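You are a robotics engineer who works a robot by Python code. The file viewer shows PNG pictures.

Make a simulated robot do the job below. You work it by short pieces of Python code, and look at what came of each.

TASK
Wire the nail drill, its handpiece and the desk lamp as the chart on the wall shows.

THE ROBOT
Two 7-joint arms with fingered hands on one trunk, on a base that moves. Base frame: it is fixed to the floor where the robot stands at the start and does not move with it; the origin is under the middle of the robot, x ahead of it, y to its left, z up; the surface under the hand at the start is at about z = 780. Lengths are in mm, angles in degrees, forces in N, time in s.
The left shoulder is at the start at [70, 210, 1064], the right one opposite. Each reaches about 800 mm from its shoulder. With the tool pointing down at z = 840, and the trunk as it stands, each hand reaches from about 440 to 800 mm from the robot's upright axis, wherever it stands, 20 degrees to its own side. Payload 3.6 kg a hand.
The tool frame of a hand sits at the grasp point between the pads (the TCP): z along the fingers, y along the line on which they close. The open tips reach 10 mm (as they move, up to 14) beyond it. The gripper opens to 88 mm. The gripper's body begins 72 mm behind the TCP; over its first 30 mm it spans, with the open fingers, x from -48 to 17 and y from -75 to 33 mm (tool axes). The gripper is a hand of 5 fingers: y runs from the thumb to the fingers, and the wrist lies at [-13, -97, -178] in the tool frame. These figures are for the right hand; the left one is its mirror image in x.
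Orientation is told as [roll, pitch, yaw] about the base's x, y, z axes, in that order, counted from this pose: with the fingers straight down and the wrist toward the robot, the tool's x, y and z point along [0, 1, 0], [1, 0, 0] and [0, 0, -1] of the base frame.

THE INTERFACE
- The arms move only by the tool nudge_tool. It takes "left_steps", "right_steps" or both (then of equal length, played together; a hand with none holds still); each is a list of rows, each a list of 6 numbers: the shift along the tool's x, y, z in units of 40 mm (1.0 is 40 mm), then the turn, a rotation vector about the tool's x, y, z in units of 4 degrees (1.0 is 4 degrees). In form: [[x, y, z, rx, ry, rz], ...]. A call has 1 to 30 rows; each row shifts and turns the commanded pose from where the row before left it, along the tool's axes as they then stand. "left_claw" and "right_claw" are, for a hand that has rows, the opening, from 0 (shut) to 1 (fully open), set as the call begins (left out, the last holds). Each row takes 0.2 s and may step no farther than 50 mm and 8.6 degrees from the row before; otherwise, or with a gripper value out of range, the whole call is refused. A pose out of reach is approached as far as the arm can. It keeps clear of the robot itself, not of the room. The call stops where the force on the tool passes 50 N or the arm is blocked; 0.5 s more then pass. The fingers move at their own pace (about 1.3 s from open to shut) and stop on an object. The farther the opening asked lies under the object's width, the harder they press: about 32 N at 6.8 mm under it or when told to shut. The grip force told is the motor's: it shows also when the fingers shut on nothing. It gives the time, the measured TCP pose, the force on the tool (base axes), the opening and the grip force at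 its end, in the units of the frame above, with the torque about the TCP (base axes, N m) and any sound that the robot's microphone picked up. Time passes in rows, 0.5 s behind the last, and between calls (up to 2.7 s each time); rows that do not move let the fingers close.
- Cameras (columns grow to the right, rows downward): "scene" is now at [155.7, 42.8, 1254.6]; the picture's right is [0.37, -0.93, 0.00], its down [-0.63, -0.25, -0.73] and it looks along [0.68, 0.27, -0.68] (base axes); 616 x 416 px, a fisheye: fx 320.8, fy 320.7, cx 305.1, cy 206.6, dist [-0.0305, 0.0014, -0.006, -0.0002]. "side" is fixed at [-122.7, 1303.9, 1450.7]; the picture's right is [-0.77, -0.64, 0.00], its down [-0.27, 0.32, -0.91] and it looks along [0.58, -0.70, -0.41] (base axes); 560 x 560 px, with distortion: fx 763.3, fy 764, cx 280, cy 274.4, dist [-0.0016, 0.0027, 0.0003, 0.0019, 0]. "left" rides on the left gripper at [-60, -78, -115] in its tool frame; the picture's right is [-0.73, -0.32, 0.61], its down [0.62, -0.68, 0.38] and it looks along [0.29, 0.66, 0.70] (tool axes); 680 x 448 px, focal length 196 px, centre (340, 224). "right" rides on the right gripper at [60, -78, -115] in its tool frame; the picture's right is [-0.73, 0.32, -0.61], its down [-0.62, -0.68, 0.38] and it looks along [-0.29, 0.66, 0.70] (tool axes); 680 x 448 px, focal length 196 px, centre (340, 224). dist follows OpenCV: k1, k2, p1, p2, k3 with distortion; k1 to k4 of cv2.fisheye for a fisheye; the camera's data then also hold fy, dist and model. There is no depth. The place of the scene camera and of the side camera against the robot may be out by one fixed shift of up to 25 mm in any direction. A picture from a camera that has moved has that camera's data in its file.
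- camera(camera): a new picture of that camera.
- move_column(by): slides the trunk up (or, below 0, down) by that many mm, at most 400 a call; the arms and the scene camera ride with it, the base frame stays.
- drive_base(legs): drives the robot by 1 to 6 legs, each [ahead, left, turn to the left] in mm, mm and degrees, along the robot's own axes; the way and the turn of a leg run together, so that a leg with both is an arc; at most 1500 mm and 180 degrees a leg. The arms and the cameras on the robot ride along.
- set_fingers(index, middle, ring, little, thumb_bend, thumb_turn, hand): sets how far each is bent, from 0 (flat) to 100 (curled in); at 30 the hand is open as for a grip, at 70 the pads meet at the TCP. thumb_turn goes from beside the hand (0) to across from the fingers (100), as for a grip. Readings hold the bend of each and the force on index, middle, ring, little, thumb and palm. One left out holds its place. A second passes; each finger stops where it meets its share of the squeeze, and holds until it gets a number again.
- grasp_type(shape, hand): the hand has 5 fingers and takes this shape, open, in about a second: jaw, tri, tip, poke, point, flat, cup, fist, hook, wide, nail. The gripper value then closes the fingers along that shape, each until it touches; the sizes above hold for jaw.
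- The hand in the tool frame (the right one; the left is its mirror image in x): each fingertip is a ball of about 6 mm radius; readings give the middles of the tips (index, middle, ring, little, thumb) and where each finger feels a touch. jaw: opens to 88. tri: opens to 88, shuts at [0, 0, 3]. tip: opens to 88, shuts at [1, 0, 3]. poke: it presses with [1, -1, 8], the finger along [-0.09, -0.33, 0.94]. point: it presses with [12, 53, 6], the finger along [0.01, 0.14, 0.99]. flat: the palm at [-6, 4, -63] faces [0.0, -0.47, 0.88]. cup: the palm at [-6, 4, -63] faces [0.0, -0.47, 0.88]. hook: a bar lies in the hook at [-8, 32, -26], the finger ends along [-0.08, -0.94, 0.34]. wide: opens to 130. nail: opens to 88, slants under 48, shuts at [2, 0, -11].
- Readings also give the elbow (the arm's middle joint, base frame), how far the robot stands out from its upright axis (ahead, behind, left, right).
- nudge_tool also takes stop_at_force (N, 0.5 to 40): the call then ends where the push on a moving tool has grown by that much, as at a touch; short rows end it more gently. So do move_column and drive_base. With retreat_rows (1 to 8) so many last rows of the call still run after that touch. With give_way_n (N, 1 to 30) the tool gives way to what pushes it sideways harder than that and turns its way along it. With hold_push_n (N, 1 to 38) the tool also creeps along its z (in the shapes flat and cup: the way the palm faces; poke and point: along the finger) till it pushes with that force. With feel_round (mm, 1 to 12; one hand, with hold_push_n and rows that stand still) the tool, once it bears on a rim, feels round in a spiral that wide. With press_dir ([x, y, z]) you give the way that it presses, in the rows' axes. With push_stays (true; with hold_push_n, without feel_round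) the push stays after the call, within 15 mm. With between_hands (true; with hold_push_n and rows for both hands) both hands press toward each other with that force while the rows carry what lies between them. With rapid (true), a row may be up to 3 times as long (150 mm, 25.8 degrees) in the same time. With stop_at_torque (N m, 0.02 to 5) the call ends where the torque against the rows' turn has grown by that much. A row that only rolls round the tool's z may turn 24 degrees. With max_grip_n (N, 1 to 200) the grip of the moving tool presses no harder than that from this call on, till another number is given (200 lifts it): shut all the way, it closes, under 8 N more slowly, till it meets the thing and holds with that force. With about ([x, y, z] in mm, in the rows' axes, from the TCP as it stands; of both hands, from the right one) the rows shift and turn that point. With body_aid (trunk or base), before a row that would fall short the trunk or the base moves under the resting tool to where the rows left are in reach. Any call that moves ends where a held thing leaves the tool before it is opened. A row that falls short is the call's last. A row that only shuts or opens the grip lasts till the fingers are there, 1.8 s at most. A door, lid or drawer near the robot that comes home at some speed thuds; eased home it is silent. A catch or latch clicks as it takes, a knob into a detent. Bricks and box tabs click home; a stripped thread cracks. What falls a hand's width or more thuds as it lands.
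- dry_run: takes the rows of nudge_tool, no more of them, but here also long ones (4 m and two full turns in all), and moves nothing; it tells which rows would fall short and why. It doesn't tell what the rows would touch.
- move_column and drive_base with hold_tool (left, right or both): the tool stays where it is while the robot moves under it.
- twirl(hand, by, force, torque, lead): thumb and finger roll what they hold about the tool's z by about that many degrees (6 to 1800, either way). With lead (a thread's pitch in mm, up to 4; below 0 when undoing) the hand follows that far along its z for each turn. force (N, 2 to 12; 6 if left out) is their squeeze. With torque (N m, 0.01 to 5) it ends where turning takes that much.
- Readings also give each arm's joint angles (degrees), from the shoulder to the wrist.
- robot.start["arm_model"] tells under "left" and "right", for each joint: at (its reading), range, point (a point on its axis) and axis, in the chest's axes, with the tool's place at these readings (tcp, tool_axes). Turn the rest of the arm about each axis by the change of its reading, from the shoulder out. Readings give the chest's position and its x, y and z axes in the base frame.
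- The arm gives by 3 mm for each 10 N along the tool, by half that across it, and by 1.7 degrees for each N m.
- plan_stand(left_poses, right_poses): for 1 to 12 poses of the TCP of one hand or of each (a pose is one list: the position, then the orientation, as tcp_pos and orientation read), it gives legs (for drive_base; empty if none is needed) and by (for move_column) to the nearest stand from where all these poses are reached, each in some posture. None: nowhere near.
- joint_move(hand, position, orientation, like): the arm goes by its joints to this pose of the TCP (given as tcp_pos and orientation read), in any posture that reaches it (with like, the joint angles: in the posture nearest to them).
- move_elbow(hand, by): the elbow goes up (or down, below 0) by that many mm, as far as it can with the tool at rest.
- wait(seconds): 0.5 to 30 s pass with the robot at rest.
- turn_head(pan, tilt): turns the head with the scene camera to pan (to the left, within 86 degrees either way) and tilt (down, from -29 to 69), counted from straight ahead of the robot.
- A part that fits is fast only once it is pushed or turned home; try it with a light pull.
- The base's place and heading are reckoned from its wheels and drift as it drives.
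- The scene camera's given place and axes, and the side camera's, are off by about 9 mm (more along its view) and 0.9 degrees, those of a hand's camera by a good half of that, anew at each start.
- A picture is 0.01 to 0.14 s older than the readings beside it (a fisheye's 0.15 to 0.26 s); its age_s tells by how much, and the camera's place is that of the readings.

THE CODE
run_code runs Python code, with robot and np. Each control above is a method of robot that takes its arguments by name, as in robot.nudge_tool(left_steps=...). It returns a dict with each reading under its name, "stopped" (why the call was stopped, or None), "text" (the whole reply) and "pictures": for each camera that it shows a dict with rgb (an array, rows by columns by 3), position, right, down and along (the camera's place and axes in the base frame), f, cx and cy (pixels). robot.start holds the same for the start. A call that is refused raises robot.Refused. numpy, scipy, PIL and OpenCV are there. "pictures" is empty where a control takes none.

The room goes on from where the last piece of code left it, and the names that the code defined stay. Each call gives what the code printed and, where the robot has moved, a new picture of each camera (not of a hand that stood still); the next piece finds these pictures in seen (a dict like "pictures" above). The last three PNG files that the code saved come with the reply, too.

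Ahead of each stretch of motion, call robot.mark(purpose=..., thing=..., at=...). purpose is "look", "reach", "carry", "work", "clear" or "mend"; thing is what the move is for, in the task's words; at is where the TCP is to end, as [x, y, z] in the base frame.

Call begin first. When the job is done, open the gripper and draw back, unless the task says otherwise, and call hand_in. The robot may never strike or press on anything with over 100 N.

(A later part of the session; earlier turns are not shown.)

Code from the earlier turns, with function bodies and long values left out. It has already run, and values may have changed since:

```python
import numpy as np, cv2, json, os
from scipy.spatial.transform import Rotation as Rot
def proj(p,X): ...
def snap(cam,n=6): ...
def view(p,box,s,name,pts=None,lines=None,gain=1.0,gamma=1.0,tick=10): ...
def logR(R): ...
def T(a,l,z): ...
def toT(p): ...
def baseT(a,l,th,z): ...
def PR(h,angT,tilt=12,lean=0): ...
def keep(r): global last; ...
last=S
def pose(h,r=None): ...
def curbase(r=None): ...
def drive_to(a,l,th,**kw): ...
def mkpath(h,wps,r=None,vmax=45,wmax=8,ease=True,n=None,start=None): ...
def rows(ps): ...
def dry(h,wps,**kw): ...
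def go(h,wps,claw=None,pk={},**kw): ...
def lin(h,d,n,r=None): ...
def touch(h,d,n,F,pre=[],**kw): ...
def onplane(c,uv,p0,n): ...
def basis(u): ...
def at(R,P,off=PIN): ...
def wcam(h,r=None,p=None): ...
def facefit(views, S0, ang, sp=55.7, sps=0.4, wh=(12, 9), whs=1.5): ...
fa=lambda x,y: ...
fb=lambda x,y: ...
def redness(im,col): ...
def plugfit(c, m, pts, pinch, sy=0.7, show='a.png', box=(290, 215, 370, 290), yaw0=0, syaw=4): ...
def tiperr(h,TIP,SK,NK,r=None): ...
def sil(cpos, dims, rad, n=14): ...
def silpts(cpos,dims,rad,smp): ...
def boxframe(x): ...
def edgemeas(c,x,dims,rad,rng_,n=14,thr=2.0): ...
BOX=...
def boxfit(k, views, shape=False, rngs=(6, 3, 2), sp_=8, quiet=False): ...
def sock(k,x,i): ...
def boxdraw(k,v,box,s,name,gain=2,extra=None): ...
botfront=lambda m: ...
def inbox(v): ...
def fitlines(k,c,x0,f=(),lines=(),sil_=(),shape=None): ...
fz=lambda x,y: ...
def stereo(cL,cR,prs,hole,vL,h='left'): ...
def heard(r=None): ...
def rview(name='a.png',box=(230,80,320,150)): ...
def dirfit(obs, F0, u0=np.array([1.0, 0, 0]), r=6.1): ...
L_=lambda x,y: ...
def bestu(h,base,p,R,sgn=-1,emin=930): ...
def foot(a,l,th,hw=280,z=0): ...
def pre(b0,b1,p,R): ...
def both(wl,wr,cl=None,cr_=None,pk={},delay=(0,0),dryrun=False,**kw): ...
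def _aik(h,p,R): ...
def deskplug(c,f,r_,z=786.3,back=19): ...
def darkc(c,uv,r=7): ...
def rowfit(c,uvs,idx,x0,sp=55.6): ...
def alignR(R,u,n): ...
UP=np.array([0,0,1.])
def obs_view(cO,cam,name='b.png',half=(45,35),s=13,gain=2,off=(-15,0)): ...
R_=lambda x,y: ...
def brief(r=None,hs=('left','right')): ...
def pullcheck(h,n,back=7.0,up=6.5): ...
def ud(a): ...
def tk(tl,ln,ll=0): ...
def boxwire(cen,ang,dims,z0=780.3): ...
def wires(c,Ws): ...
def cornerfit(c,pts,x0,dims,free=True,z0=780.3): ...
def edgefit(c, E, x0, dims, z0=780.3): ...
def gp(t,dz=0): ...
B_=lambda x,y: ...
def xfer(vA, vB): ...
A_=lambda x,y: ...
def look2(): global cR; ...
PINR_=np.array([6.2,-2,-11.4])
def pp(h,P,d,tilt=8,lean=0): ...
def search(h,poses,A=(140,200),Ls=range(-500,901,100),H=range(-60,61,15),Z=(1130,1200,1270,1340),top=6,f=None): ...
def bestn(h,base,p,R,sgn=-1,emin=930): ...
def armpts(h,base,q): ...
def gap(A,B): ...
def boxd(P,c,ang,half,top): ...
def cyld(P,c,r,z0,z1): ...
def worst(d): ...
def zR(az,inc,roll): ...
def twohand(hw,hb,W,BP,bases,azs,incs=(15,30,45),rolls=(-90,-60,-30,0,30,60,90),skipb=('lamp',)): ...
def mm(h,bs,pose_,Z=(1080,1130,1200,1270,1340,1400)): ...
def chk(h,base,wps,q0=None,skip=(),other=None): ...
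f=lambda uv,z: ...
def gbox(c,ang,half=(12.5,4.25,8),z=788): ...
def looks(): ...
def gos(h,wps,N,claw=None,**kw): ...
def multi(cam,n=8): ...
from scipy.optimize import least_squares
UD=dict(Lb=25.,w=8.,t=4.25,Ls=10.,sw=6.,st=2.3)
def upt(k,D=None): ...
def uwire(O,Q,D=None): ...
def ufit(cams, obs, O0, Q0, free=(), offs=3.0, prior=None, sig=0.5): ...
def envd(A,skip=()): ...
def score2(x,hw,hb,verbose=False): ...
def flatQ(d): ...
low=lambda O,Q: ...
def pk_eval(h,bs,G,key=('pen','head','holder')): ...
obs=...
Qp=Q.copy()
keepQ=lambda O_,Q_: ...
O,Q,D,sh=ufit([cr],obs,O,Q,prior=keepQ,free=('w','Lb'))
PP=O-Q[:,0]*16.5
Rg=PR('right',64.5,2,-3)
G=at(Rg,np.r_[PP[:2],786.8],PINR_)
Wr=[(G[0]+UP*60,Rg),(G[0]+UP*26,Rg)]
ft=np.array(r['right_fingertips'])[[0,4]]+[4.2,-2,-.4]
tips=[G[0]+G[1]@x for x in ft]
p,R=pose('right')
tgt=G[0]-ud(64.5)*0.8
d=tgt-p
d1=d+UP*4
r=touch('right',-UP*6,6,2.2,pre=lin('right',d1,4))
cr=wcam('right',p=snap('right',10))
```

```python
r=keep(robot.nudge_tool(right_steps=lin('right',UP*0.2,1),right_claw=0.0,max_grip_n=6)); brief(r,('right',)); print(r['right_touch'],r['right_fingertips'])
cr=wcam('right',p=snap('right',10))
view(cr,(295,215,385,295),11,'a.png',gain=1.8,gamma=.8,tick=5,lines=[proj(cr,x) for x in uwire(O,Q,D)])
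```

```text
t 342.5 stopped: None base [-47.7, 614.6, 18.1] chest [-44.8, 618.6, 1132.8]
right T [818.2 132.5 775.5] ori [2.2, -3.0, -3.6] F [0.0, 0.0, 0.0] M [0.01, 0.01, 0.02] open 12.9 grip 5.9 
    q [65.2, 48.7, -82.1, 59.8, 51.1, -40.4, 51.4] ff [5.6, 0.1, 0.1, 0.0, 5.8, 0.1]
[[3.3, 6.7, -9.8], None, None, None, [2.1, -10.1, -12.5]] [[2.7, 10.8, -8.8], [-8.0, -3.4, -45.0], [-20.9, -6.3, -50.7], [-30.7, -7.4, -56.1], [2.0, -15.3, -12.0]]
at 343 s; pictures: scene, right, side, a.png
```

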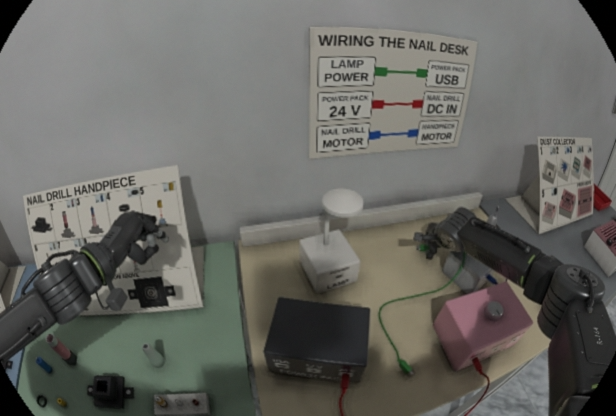

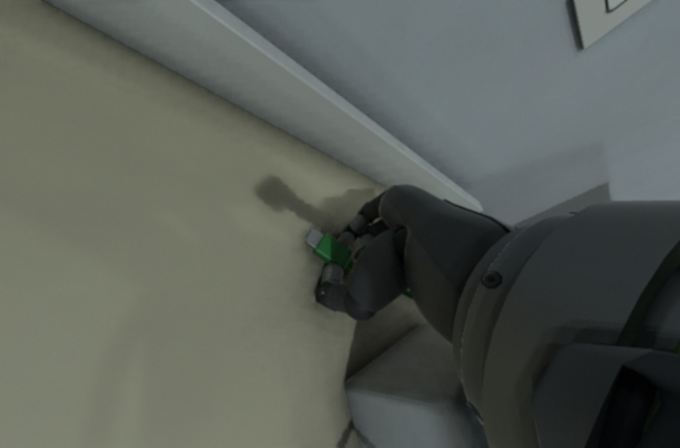

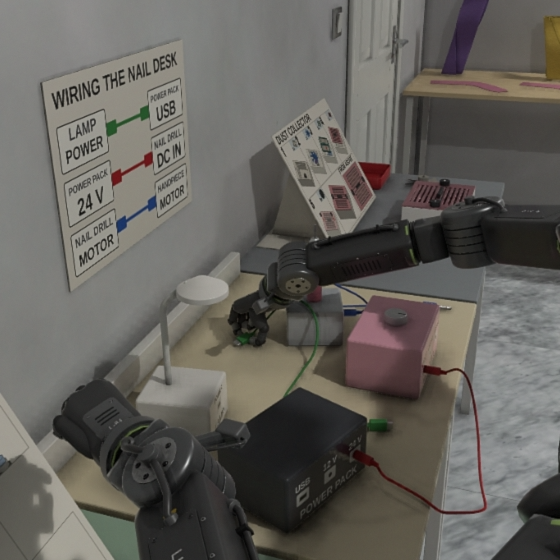

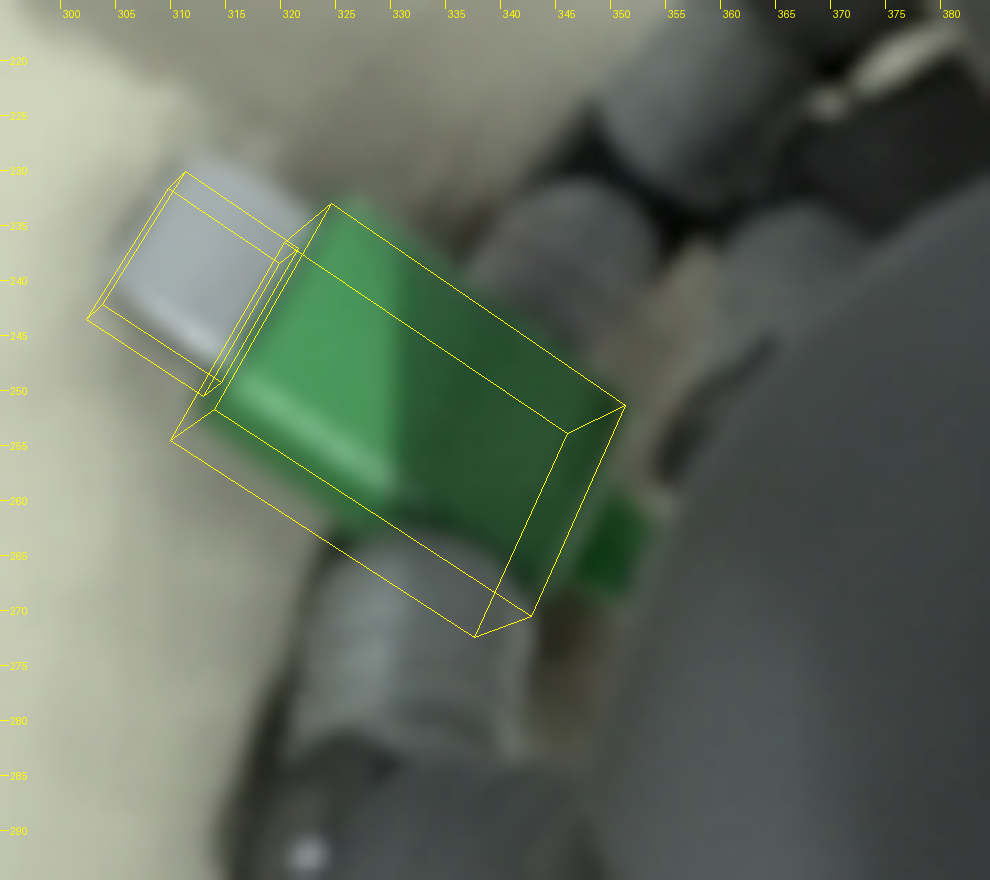

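```python
p,R=pose('right')
Wr=[(p+UP*22+ud(64)*2,R),(T(800,185,835),PR('right',60,4,0)),(T(735,262,850),PR('right',48,8,0))]
chk('right',curbase(),[(p,R)]+Wr,q0=np.array(last['right_joint angles']))
for t in np.linspace(0,1,4): print(bestn('right',baseT(184-8*t,588+155*t,-3.7-24.3*t,1130),*Wr[-1])[:2])
robot.mark(purpose='carry',thing='green USB plug to LAMP POWER',at=Wr[-1][0].round().tolist())
rw=lin('right',Wr[0][0]-p,3)+rows(mkpath('right',Wr[1:],start=Wr[0],vmax=22,wmax=5))
r=keep(robot.nudge_tool(right_steps=rw)); brief(r,('right',)); print(r['right_touch'],r['right_fingertips'])
view(snap('right',8),(295,215,385,295),11,'a.png',gain=1.8,gamma=.8,tick=5)
```

```text
margin 19 end q [ 103   51 -128  103   49  -60  112] {'head': (28, 1.0), 'pen': (26, 0.0), 'holder': (-4, 0.0), 'desk': (-2, 0.0)}
(np.float64(19.110875016361675), array([ 103.44,   50.17, -127.89,  102.3 ,   49.79,  -59.68,  111.54]))
(np.float64(25.003380036299305), array([  95.37,   44.34, -117.29,   90.51,   52.49,  -56.  ,   98.03]))
(np.float64(31.706614532458076), array([  92.32,   34.24, -114.42,   75.28,   59.64,  -49.29,   84.66]))
(np.float64(28.490920958947726), array([  90.83,   19.72, -117.39,   53.49,   76.25,  -40.86,   65.85]))
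t 345.7 stopped: None base [-47.7, 614.6, 18.1] chest [-44.7, 619.4, 1134.5]
right T [734.  262.8 851.5] ori [7.8, 0.0, -20.0] F [0.5, -0.9, -0.9] M [0.01, -0.02, 0.02] open 12.7 grip 6.5 
    q [66.1, 56.8, -78.8, 103.8, 37.9, -76.0, 93.9] ff [5.6, 0.1, 0.0, 0.0, 5.6, 0.1]
[[3.1, 6.9, -9.8], None, None, None, [2.5, -10.1, -11.7]] [[2.7, 10.8, -8.8], [-7.3, -1.9, -49.1], [-21.1, -4.4, -54.8], [-31.0, -3.4, -59.2], [1.7, -14.5, -11.4]]
at 346 s; pictures: scene, right, side, a.png
```

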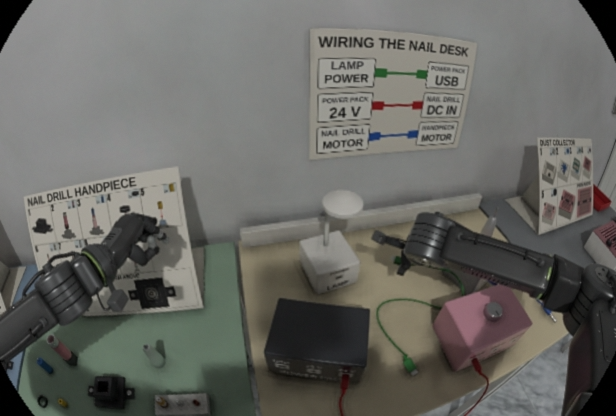

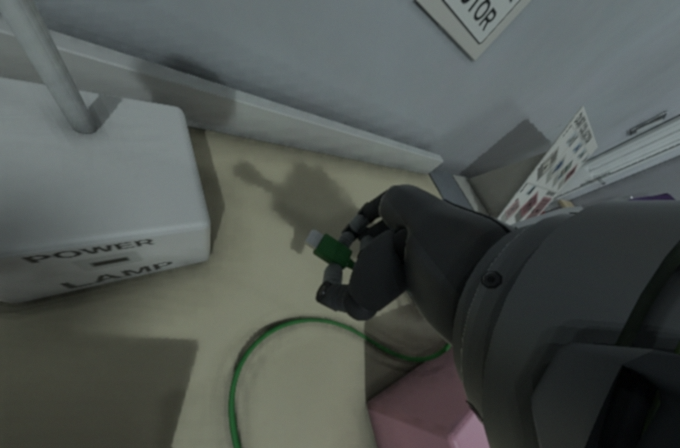

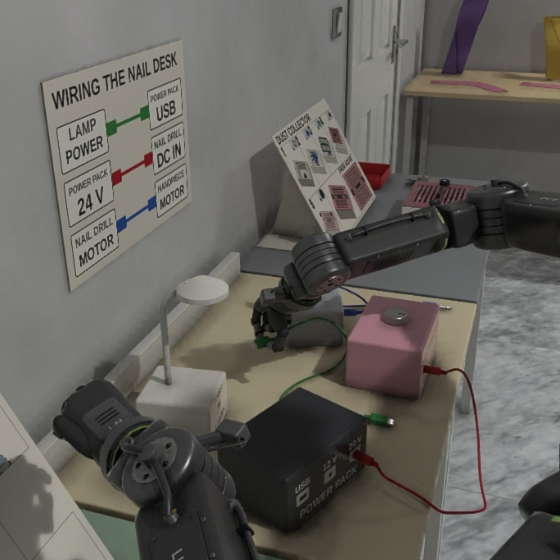

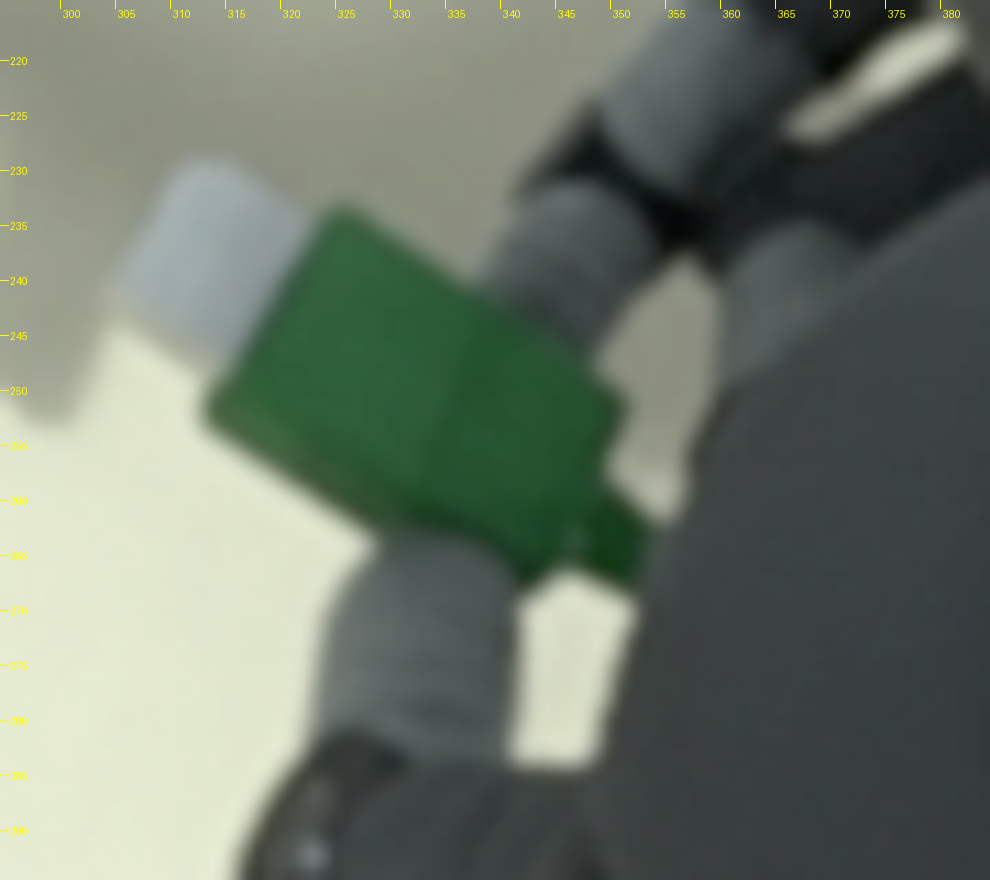

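```python
robot.mark(purpose='carry',thing='green USB plug to LAMP POWER',at=pose('right')[0].round().tolist())
r=drive_to(174,740,-28,hold_tool='right'); brief(r); print(toT(np.array(r['left_elbow'])),toT(np.array(r['right_elbow'])),r['right_touch'])
cr=wcam('right',p=snap('right',12)); cl=wcam('left',p=snap('left',12))
LB=gbox((823.5,396),7.8,(55,49,34),814)
view(cr,(0,60,260,320),4,'a.png',gain=1.5,gamma=.8,tick=20,lines=[proj(cr,x) for x in LB])
view(cl,(380,120,680,400),3.5,'b.png',gain=1.5,gamma=.8,tick=20,lines=[proj(cl,x) for x in LB])
print(BOX)
```

```text
t 349.9 stopped: None base [-114.5, 759.1, -6.5] chest [-110.3, 756.9, 1132.6]
left T [741.2 610.5 999.3] ori [-17.9, -40.7, -21.7] F [0.7, 0.2, 0.1] M [-0.01, -0.01, 0.01] open 0.0 grip 0.1 
    q [54.2, 64.9, -61.8, 121.8, 16.4, -26.9, 73.9] ff [0.0, 0.0, 0.0, 0.0, 0.1, 0.1]
right T [731.4 260.5 850.4] ori [7.6, 0.0, -20.7] F [1.0, 0.1, -0.4] M [0.05, 0.02, 0.03] open 12.7 grip 6.2 
    q [73.9, 23.3, -78.7, 56.6, 49.2, -56.6, 57.9] ff [5.5, 0.0, 0.0, 0.0, 5.6, 0.1]
[ 581.35 1067.87 1054.  ] [ 338.77  308.45 1055.3 ] [[3.2, 7.3, -9.9], None, None, None, [2.1, -9.6, -12.4]]
{'K': {'dims': array([118.6, 169.3,  82.5]), 'rad': 3.0, 'sz': 38.5, 'sp': 55.6, 'w': 12.05, 'h': 8.6, 'pr': 0.4}, 'P': {'dims': array([120., 170.,  88.]), 'rad': 3.0, 'sz': 38.0, 'sp': 55.7}, 'G': {'dims': array([97.52, 98.18, 68.42]), 'rad': np.float64(4.576641237818136), 'sz': np.float64(40.78263166847492), 'sp': np.float64(-2.608772329302732e-19), 'w': np.float64(12.05), 'h': np.float64(8.6), 'pr': np.float64(0.2219176280423099)}, 'L': {'dims': array([110., 100.,  69.]), 'rad': 3.0, 'sz': 42.0, 'sp': 0}}
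at 350 s; pictures: scene, right, left, side, a.png, b.png
```

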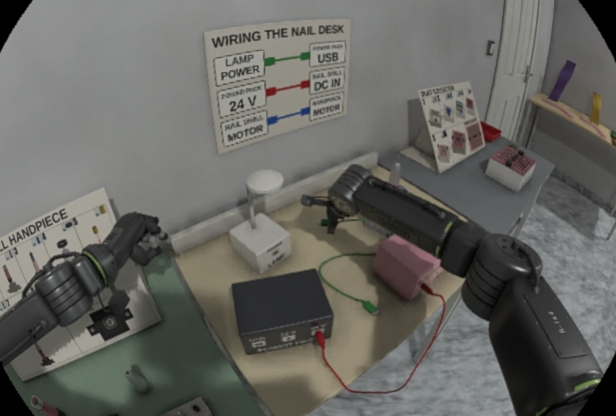

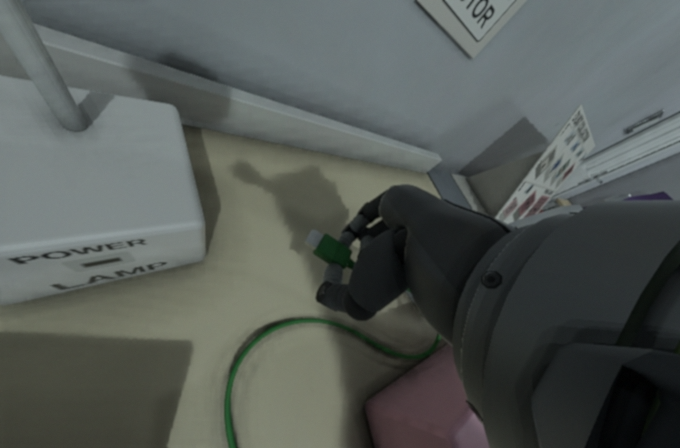

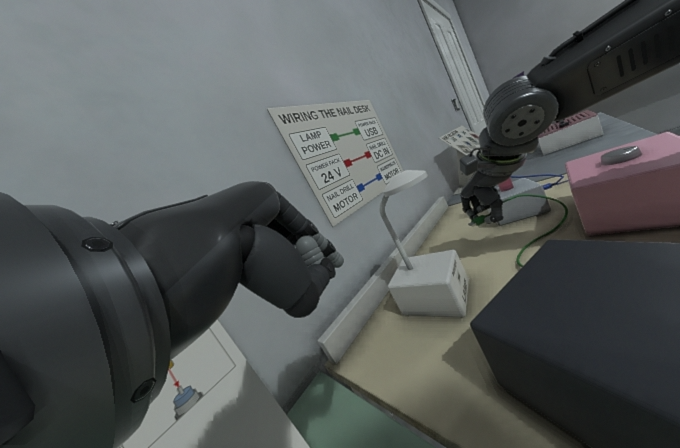

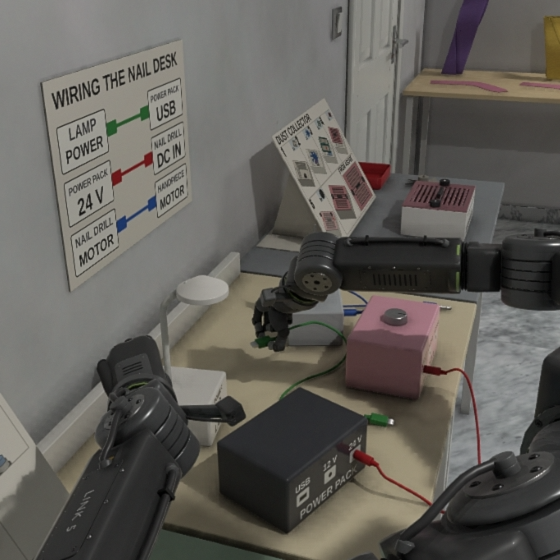

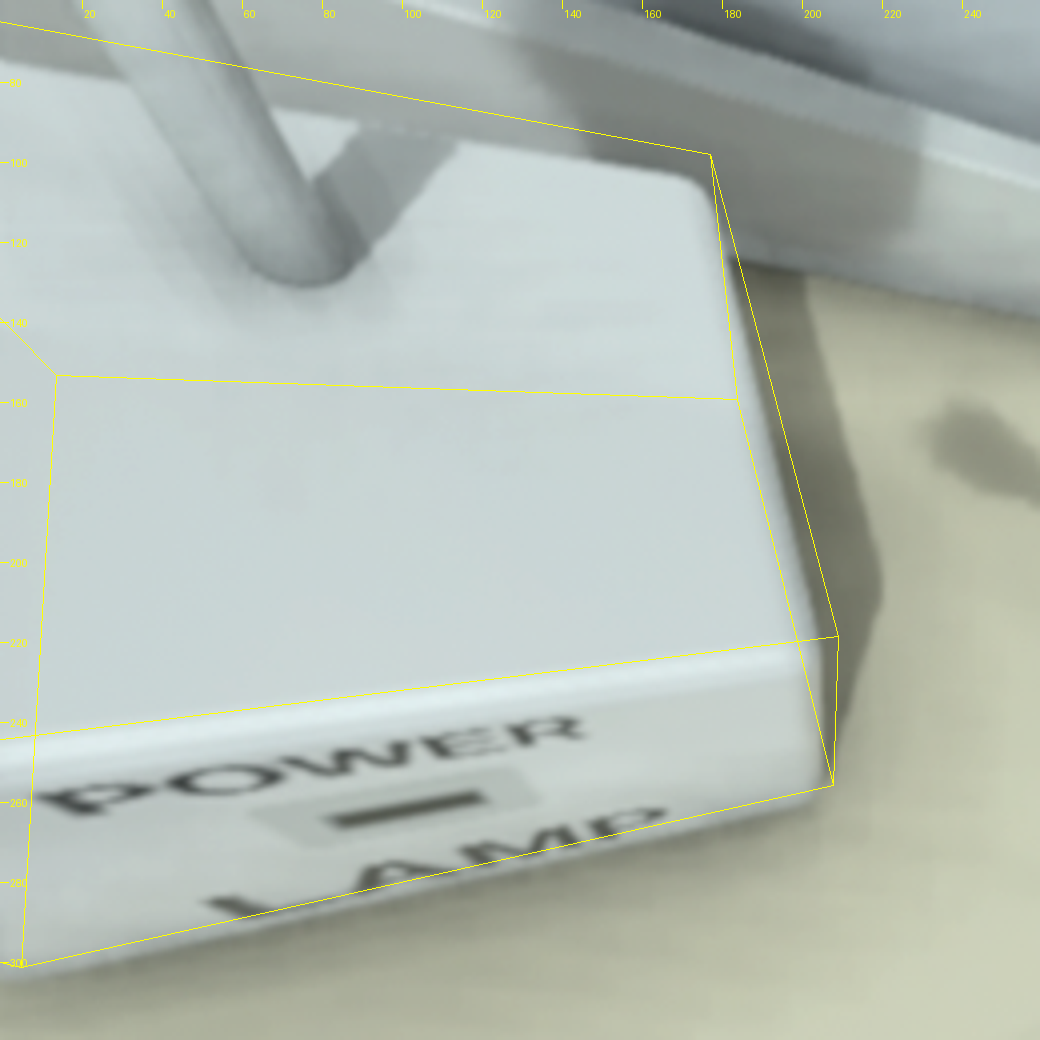

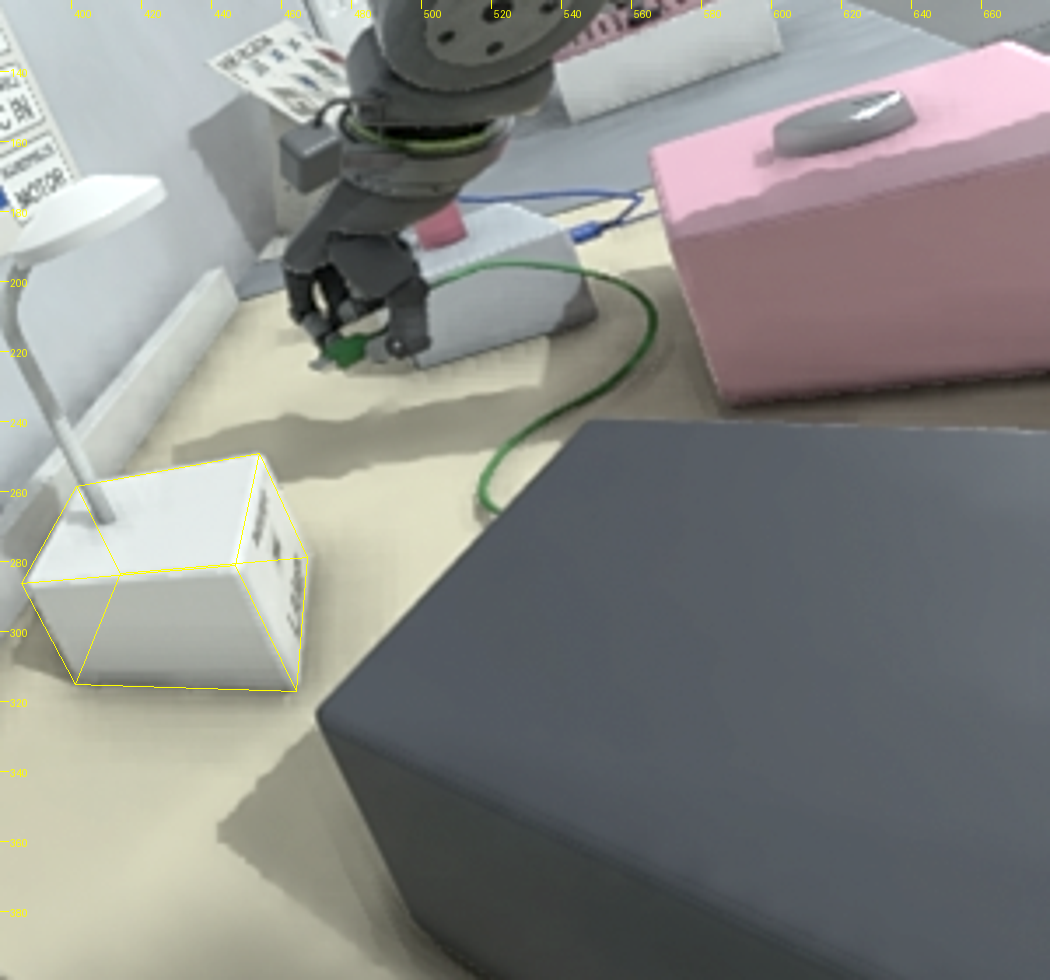

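```python
view(cr,(50,238,146,282),11,'a.png',gain=1.5,gamma=1.6,tick=5)
view(cl,(442,250,474,305),18,'b.png',gain=1.2,gamma=1.3,tick=5)
view(cl,(460,205,502,235),24,'c.png',gain=1.6,gamma=.8,tick=5)
```

```text
at 350 s; pictures: a.png, b.png, c.png
```

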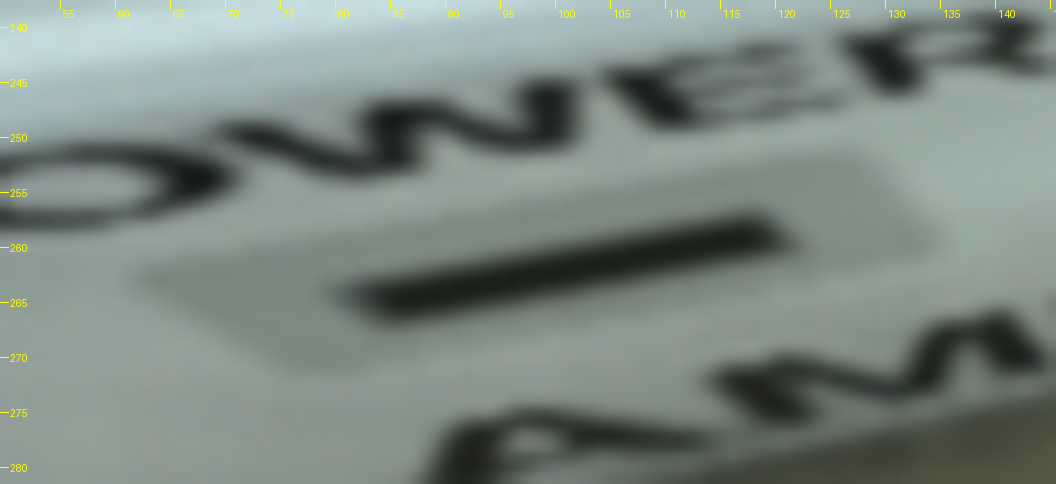

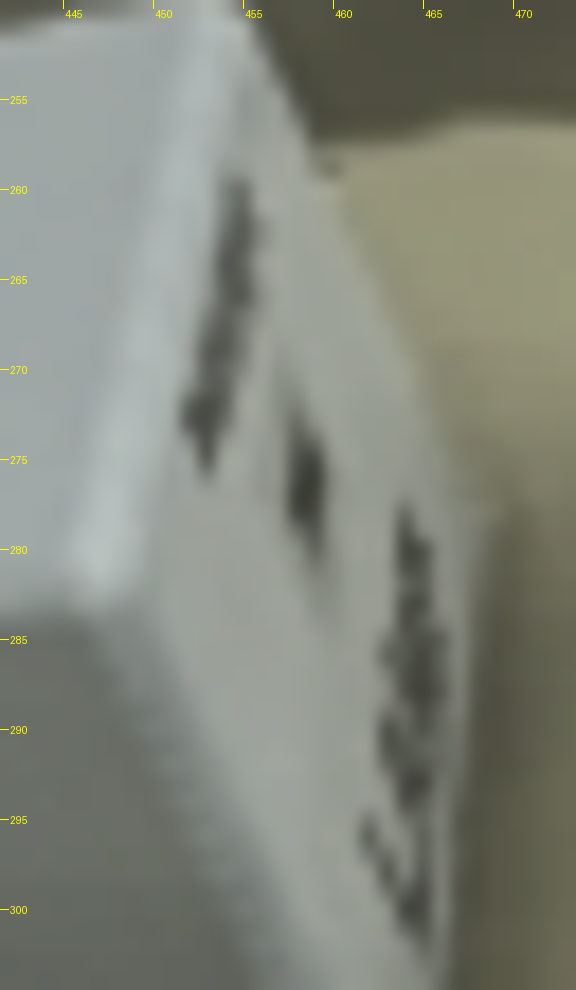

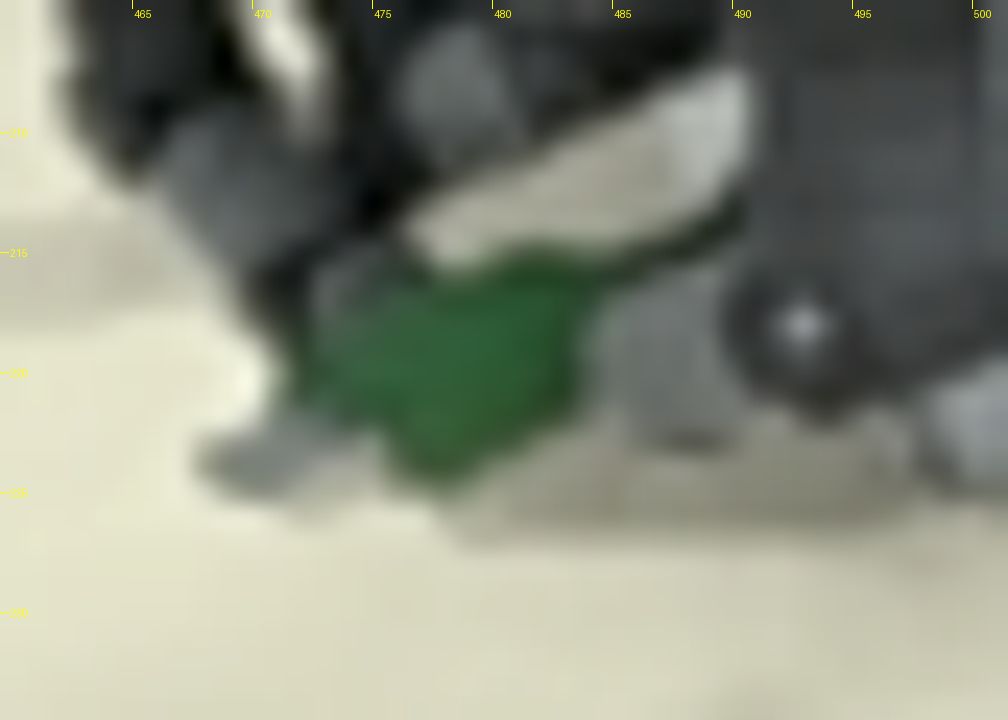

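```python
BOX['L'].update(dims=np.array([109.,98,68.4]),rad=4.0,sz=40.7,w=12.05,h=8.6,pr=.25)
x0=np.r_[T(769,389,780.3),7.8,0,0]
vR=dict(c=cr,x=x0,f=[(0,'c',(101.2,261.8)),(0,'tl',(59.5,262)),(0,'tr',(128.7,250.3)),(0,'br',(135.8,260.3)),(0,'bl',(75,272.3))])
vL=dict(c=cl,x=x0,f=[(0,'c',(458.5,276.3))])
boxfit('L',[vR,vL],shape=True,rngs=(5,3,2))
boxdraw('L',vR,(0,60,260,320),4,'a.png',gain=1.5); boxdraw('L',vL,(380,240,480,325),10,'b.png',gain=1.3)
SK,NK=sock('L',vR['x'],0); lK=np.cross(UP,NK); print('SK',toT(SK),'dir',vR['x'][3])
sl=onplane(cr,[(78,263.7),(119.3,256.7),(122.5,260.5),(84,267.7)],SK-NK*.5,NK); print('slot',[np.round([(x-SK)@lK,x[2]-SK[2]],1) for x in sl])
cu=snap('right',12); view(cu,(298,222,362,278),16,'c.png',gain=1.9,gamma=.8,tick=5)
```

```text
shape [107.99  99.3   70.29   4.13  42.39   0.    12.02   8.3    0.55] [1.73 1.59 1.35 1.26 1.09 0.4  0.25 0.54 0.44]
 view 0 n 49 [766.07 390.83 777.14] [ 7.33 -0.   -0.19] sd [0.76 1.1  3.2  0.16]
 view 1 n 83 [764.08 394.45 783.17] [ 7.48  0.03 -0.09] sd [4.08 3.62 4.13 0.44]
SK [765.94 390.88 819.53] dir 7.334147964316016
slot [array([7.9, 2.4]), array([-7.1,  2. ]), array([-6.9, -4.7]), array([ 7.9, -4.7])]
at 350 s; pictures: a.png, b.png, c.png
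```

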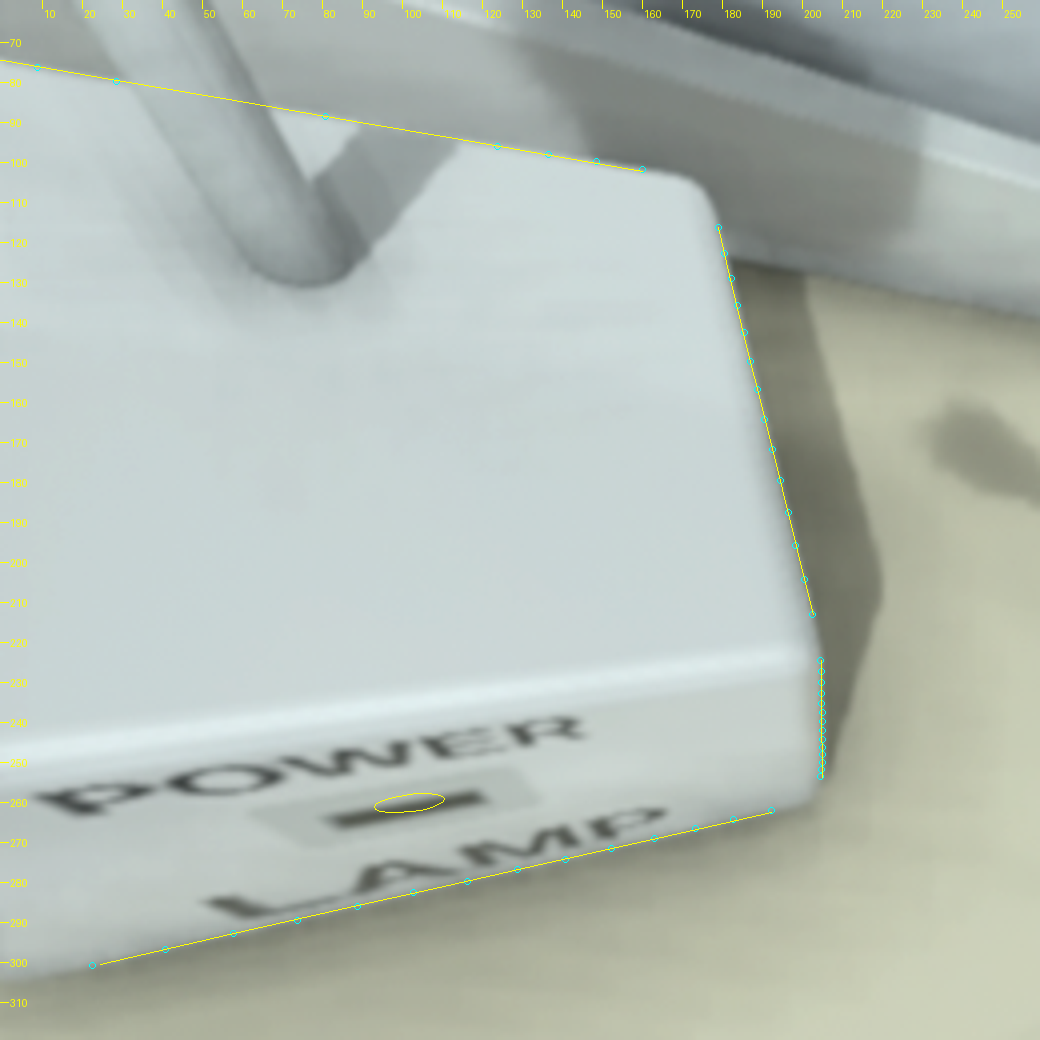

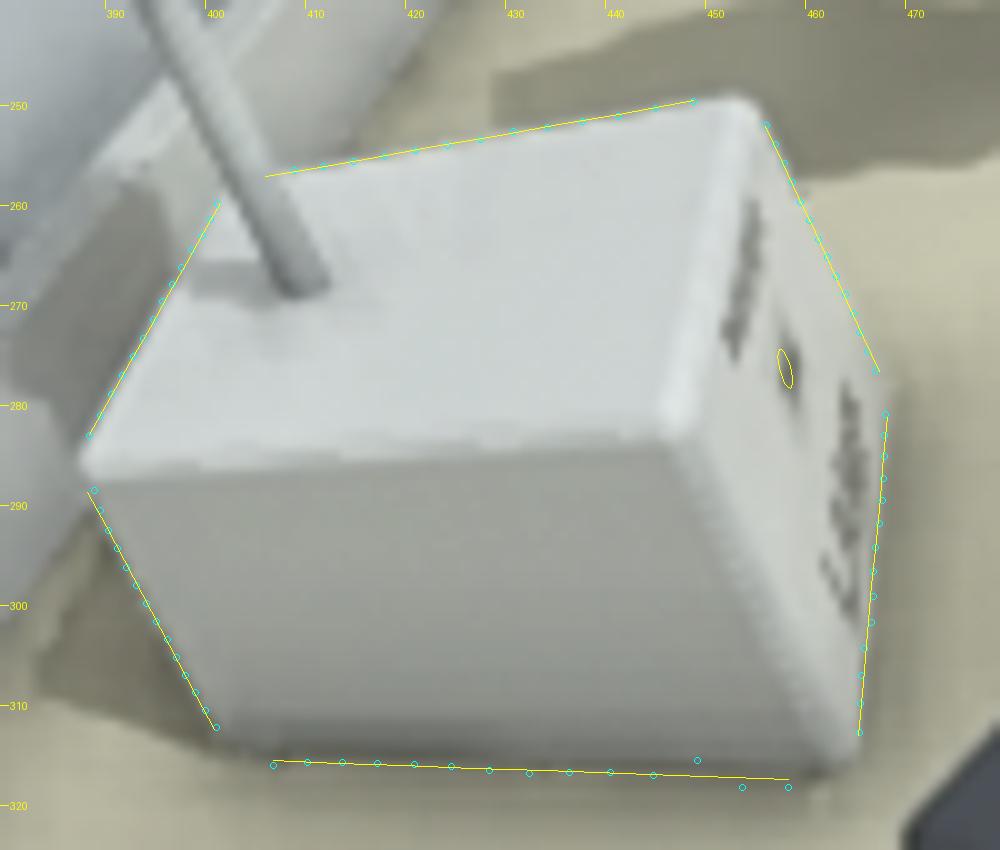

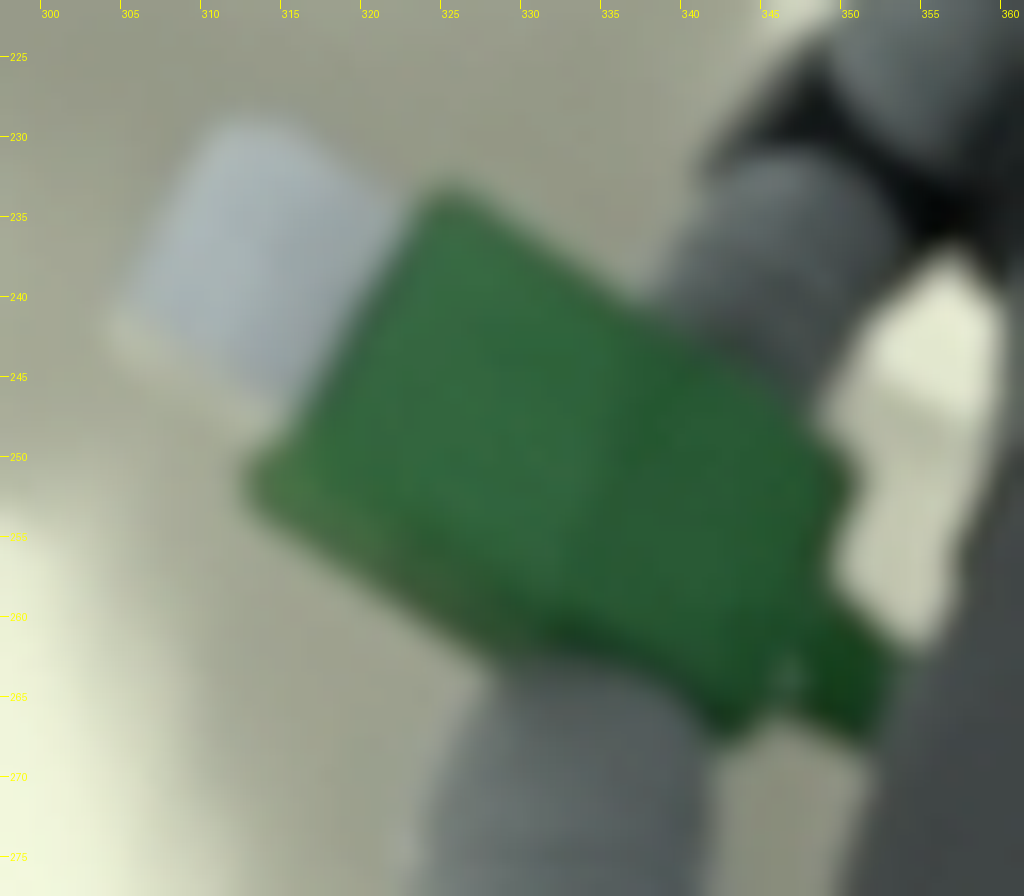

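```python
from scipy.ndimage import map_coordinates, gaussian_filter
def rb_samples(cp,h,n=10):
    out=[]
    for ax in range(3):
        o=[i for i in range(3) if i!=ax]
        for s0 in(-1,1):
            for s1 in(-1,1):
                v=[cp[i]*s>h[i] for i,s in zip(o,(s0,s1))]
                if v[0]!=v[1]: m=max(3,int(n*h[ax]/8)); out+=[(ax,o,s0,s1,t) for t in np.linspace(-1,1,m)]
    return out
def rb_pts(cp,h,r,smp):
    P=[];E=[];N=[]
    for ax,o,s0,s1,t in smp:
        c=np.zeros(3); c[ax]=t*(h[ax]-r-.8); c[o[0]]=s0*(h[o[0]]-r); c[o[1]]=s1*(h[o[1]]-r); e=np.eye(3)[ax]
        n=np.cross(e,c-cp); n/=np.linalg.norm(n); out=np.zeros(3); out[o[0]]=s0; out[o[1]]=s1
        if n@out<0: n=-n
        P.append(c+r*n);E.append(e);N.append(n)
    return np.array(P),np.array(E),np.array(N)
def part(D,k): return (np.array([-D['Lb']/2,0,0]),np.array([D['Lb']/2,D['w'],D['t']]),D['r']) if k=='b' else (np.array([D['Ls']/2-2,0,0]),np.array([D['Ls']/2+2,D['sw'],D['st']]),D['sr'])
def usil(c,O,Q,D,k,smp=None):
    C,h,r=part(D,k); cp=Q.T@(c['position']-O)-C; smp=smp or rb_samples(cp,h); P,E,N=rb_pts(cp,h,r,smp); return (P+C)@Q.T+O,E@Q.T,N@Q.T,smp,P+C
def umeas(c,O,Q,D,k,rg,skip):
    P,E,N,smp,Pl=usil(c,O,Q,D,k); uv=proj(c,P); t=proj(c,P+E)-uv; t/=np.linalg.norm(t,axis=1)[:,None]; nn=np.c_[-t[:,1],t[:,0]]
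    nn*=np.sign(((proj(c,P+N)-uv)*nn).sum(1))[:,None]; im=c['rgb'].astype(float); s=np.arange(-rg,rg+.01,.2); o=[]
    for j in range(len(smp)):
        if skip(k,Pl[j],uv[j]) or (k=='s' and Pl[j][0]<2.5): continue
        q=uv[j]+s[:,None]*nn[j]; pr=np.stack([map_coordinates(im[...,ch],[q[:,1],q[:,0]],order=3,mode='nearest') for ch in range(3)],1)
        gr=np.gradient(gaussian_filter(pr,(1.5,0),mode='nearest'),.2,axis=0); g=np.linalg.norm(gr,axis=1); i=g.argmax()
        if g[i]>5 and 1<i<len(s)-2: o.append((smp[j],uv[j]+(s[i]+.1*(g[i-1]-g[i+1])/(g[i-1]-2*g[i]+g[i+1]-1e-9))*nn[j],nn[j]))
    return o
UD.update(Lb=24.8,w=8.,t=4.3,r=1.2,Ls=8.9,sw=6.,st=2.25,sr=1.0)
def ufit2(cams,skips,O0,Q0,free=(),offs=3.,prior=None,rgs=(3,2,1.4),parts='bs',sh0=None):
    nf=len(free); x=np.r_[np.zeros(6),[UD[k] for k in free],np.zeros(3*(len(cams)-1)) if sh0 is None else np.ravel(sh0)]; s0=x[6+nf:].copy()
    def un(x):
        D=dict(UD); D.update({k:x[6+i] for i,k in enumerate(free)}); return O0+x[:3],Rot.from_rotvec(np.radians(x[3:6])).as_matrix()@Q0,D,np.r_[np.zeros(3),x[6+nf:]].reshape(-1,3)
    for rg in rgs:
        O,Q,D,sh=un(x); M=[(ci,k,umeas(c,O+sh[ci],Q,D,k,rg,skips[ci])) for ci,c in enumerate(cams) for k in parts]; M=[m for m in M if m[2]]
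        def res(x):
            O,Q,D,sh=un(x); r=[]
            for ci,k,m in M: r.append(((proj(cams[ci],usil(cams[ci],O+sh[ci],Q,D,k,[a[0] for a in m])[0])-[a[1] for a in m])*[a[2] for a in m]).sum(1)/(.45 if k=='b' else .7))
            r.append((x[6+nf:]-s0)/offs); r.append([(D[k]-UD[k])/.5 for k in free]); r.append(x[3:6]/12)
            if prior: r.append(prior(O,Q))
            return np.concatenate(r)
        s=least_squares(res,x,loss='soft_l1'); x=s.x
    O,Q,D,sh=un(x); sd=np.sqrt(np.diag(np.linalg.inv(s.jac.T@s.jac))); u=toT(Q[:,0])
    print('front T',toT(O).round(1),'dir %.1f pitch %.1f roll %.1f'%(np.degrees(np.arctan2(u[1],u[0])),np.degrees(np.arcsin(u[2])),np.degrees(np.arcsin(Q[2,1]))),{k:round(float(D[k]),2) for k in free},'shift',sh[1:].round(1),'sd',sd[:6].round(1),'n',[(a,b,len(m)) for a,b,m in M])
    return O,Q,D,sh,M
def udraw(c,O,Q,D,box,s,name,M=None,ci=0,extra=[],gain=1.8):
    L=[]
    for k in'bs':
        C,h,r=part(D,k); smp=[a for a in rb_samples(Q.T@(c['position']-O)-C,h) if abs(a[4])==1]; P=usil(c,O,Q,D,k,smp)[0]; L+=[proj(c,P[i:i+2]) for i in range(0,len(P),2)]
    view(c,box,s,name,gain=gain,gamma=.8,tick=5,lines=L+extra,pts=[a[1] for m in (M or []) if m[0]==ci for a in m[2]] or None)
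BOX['L'].update(dims=np.array([106.3,98.2,68.8]),rad=4.2,sz=41.2,w=12.0,h=8.4,pr=.4)
boxfit('L',[vR,vL],rngs=(3,2)); SK,NK=sock('L',vR['x'],0); lK=np.cross(UP,NK); print('SK',toT(SK))
p,R=pose('right'); crr=wcam('right',p=cu)
O0=p+R@[23.5,-3.3,-10]; Q0=R@np.c_[[1,0,0],[0,-1,0],[0,0,-1]]
skR=lambda k,P,uv: k=='b' and ((P[0]<-9.5 and P[0]>-23.5) or (P[0]<-23 and abs(P[1])<5) or (P[0]>-1.5 and abs(P[1])<7 and P[2]<0))
skL=lambda k,P,uv: k=='b' and (P[0]<-9 and P[1]<0 or P[0]<-14 or (P[0]>-1.5 and abs(P[1])<7 and P[2]<0 and P[1]<4))
pinchprior=lambda O,Q:[(Q[:,2]@(p+R@[7,-3.4,-11.3]-O))/1.2]
O,Q,D,sh,M=ufit2([crr],[skR],O0,Q0,free=('w','t','Lb','Ls','sw'),prior=pinchprior,rgs=(4,3,2,1.4))
print((R.T@(O-p)).round(1),(R.T@Q).round(3))
clx=xfer(vR,vL); clx['rgb']=cl['rgb']
udraw(crr,O,Q,D,(298,222,362,278),16,'a.png',M); udraw(clx,O,Q,D,(460,205,502,235),24,'b.png')
```

```text
view 0 n 49 [764.92 390.3  780.68] [ 7.33 -0.06 -0.08] sd [0.24 0.19 0.42 0.15]
 view 1 n 83 [761.57 399.28 787.77] [ 7.64  0.07 -0.05] sd [0.63 0.53 0.55 0.37]
SK [764.88 390.36 821.88]
front T [745.9 276.9 864. ] dir 44.4 pitch 3.7 roll -5.2 {'w': 8.61, 't': 2.94, 'Lb': 24.88, 'Ls': 9.31, 'sw': 5.37} shift [] sd [1.1 0.7 1.8 3.5 7.4 1.9] n [(0, 'b', 20), (0, 's', 14)]
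[ 23.4  -0.4 -10.6] [[ 1.    0.05  0.07]
 [ 0.06 -0.99 -0.1 ]
 [ 0.07  0.1  -0.99]]
at 350 s; pictures: a.png, b.png
```

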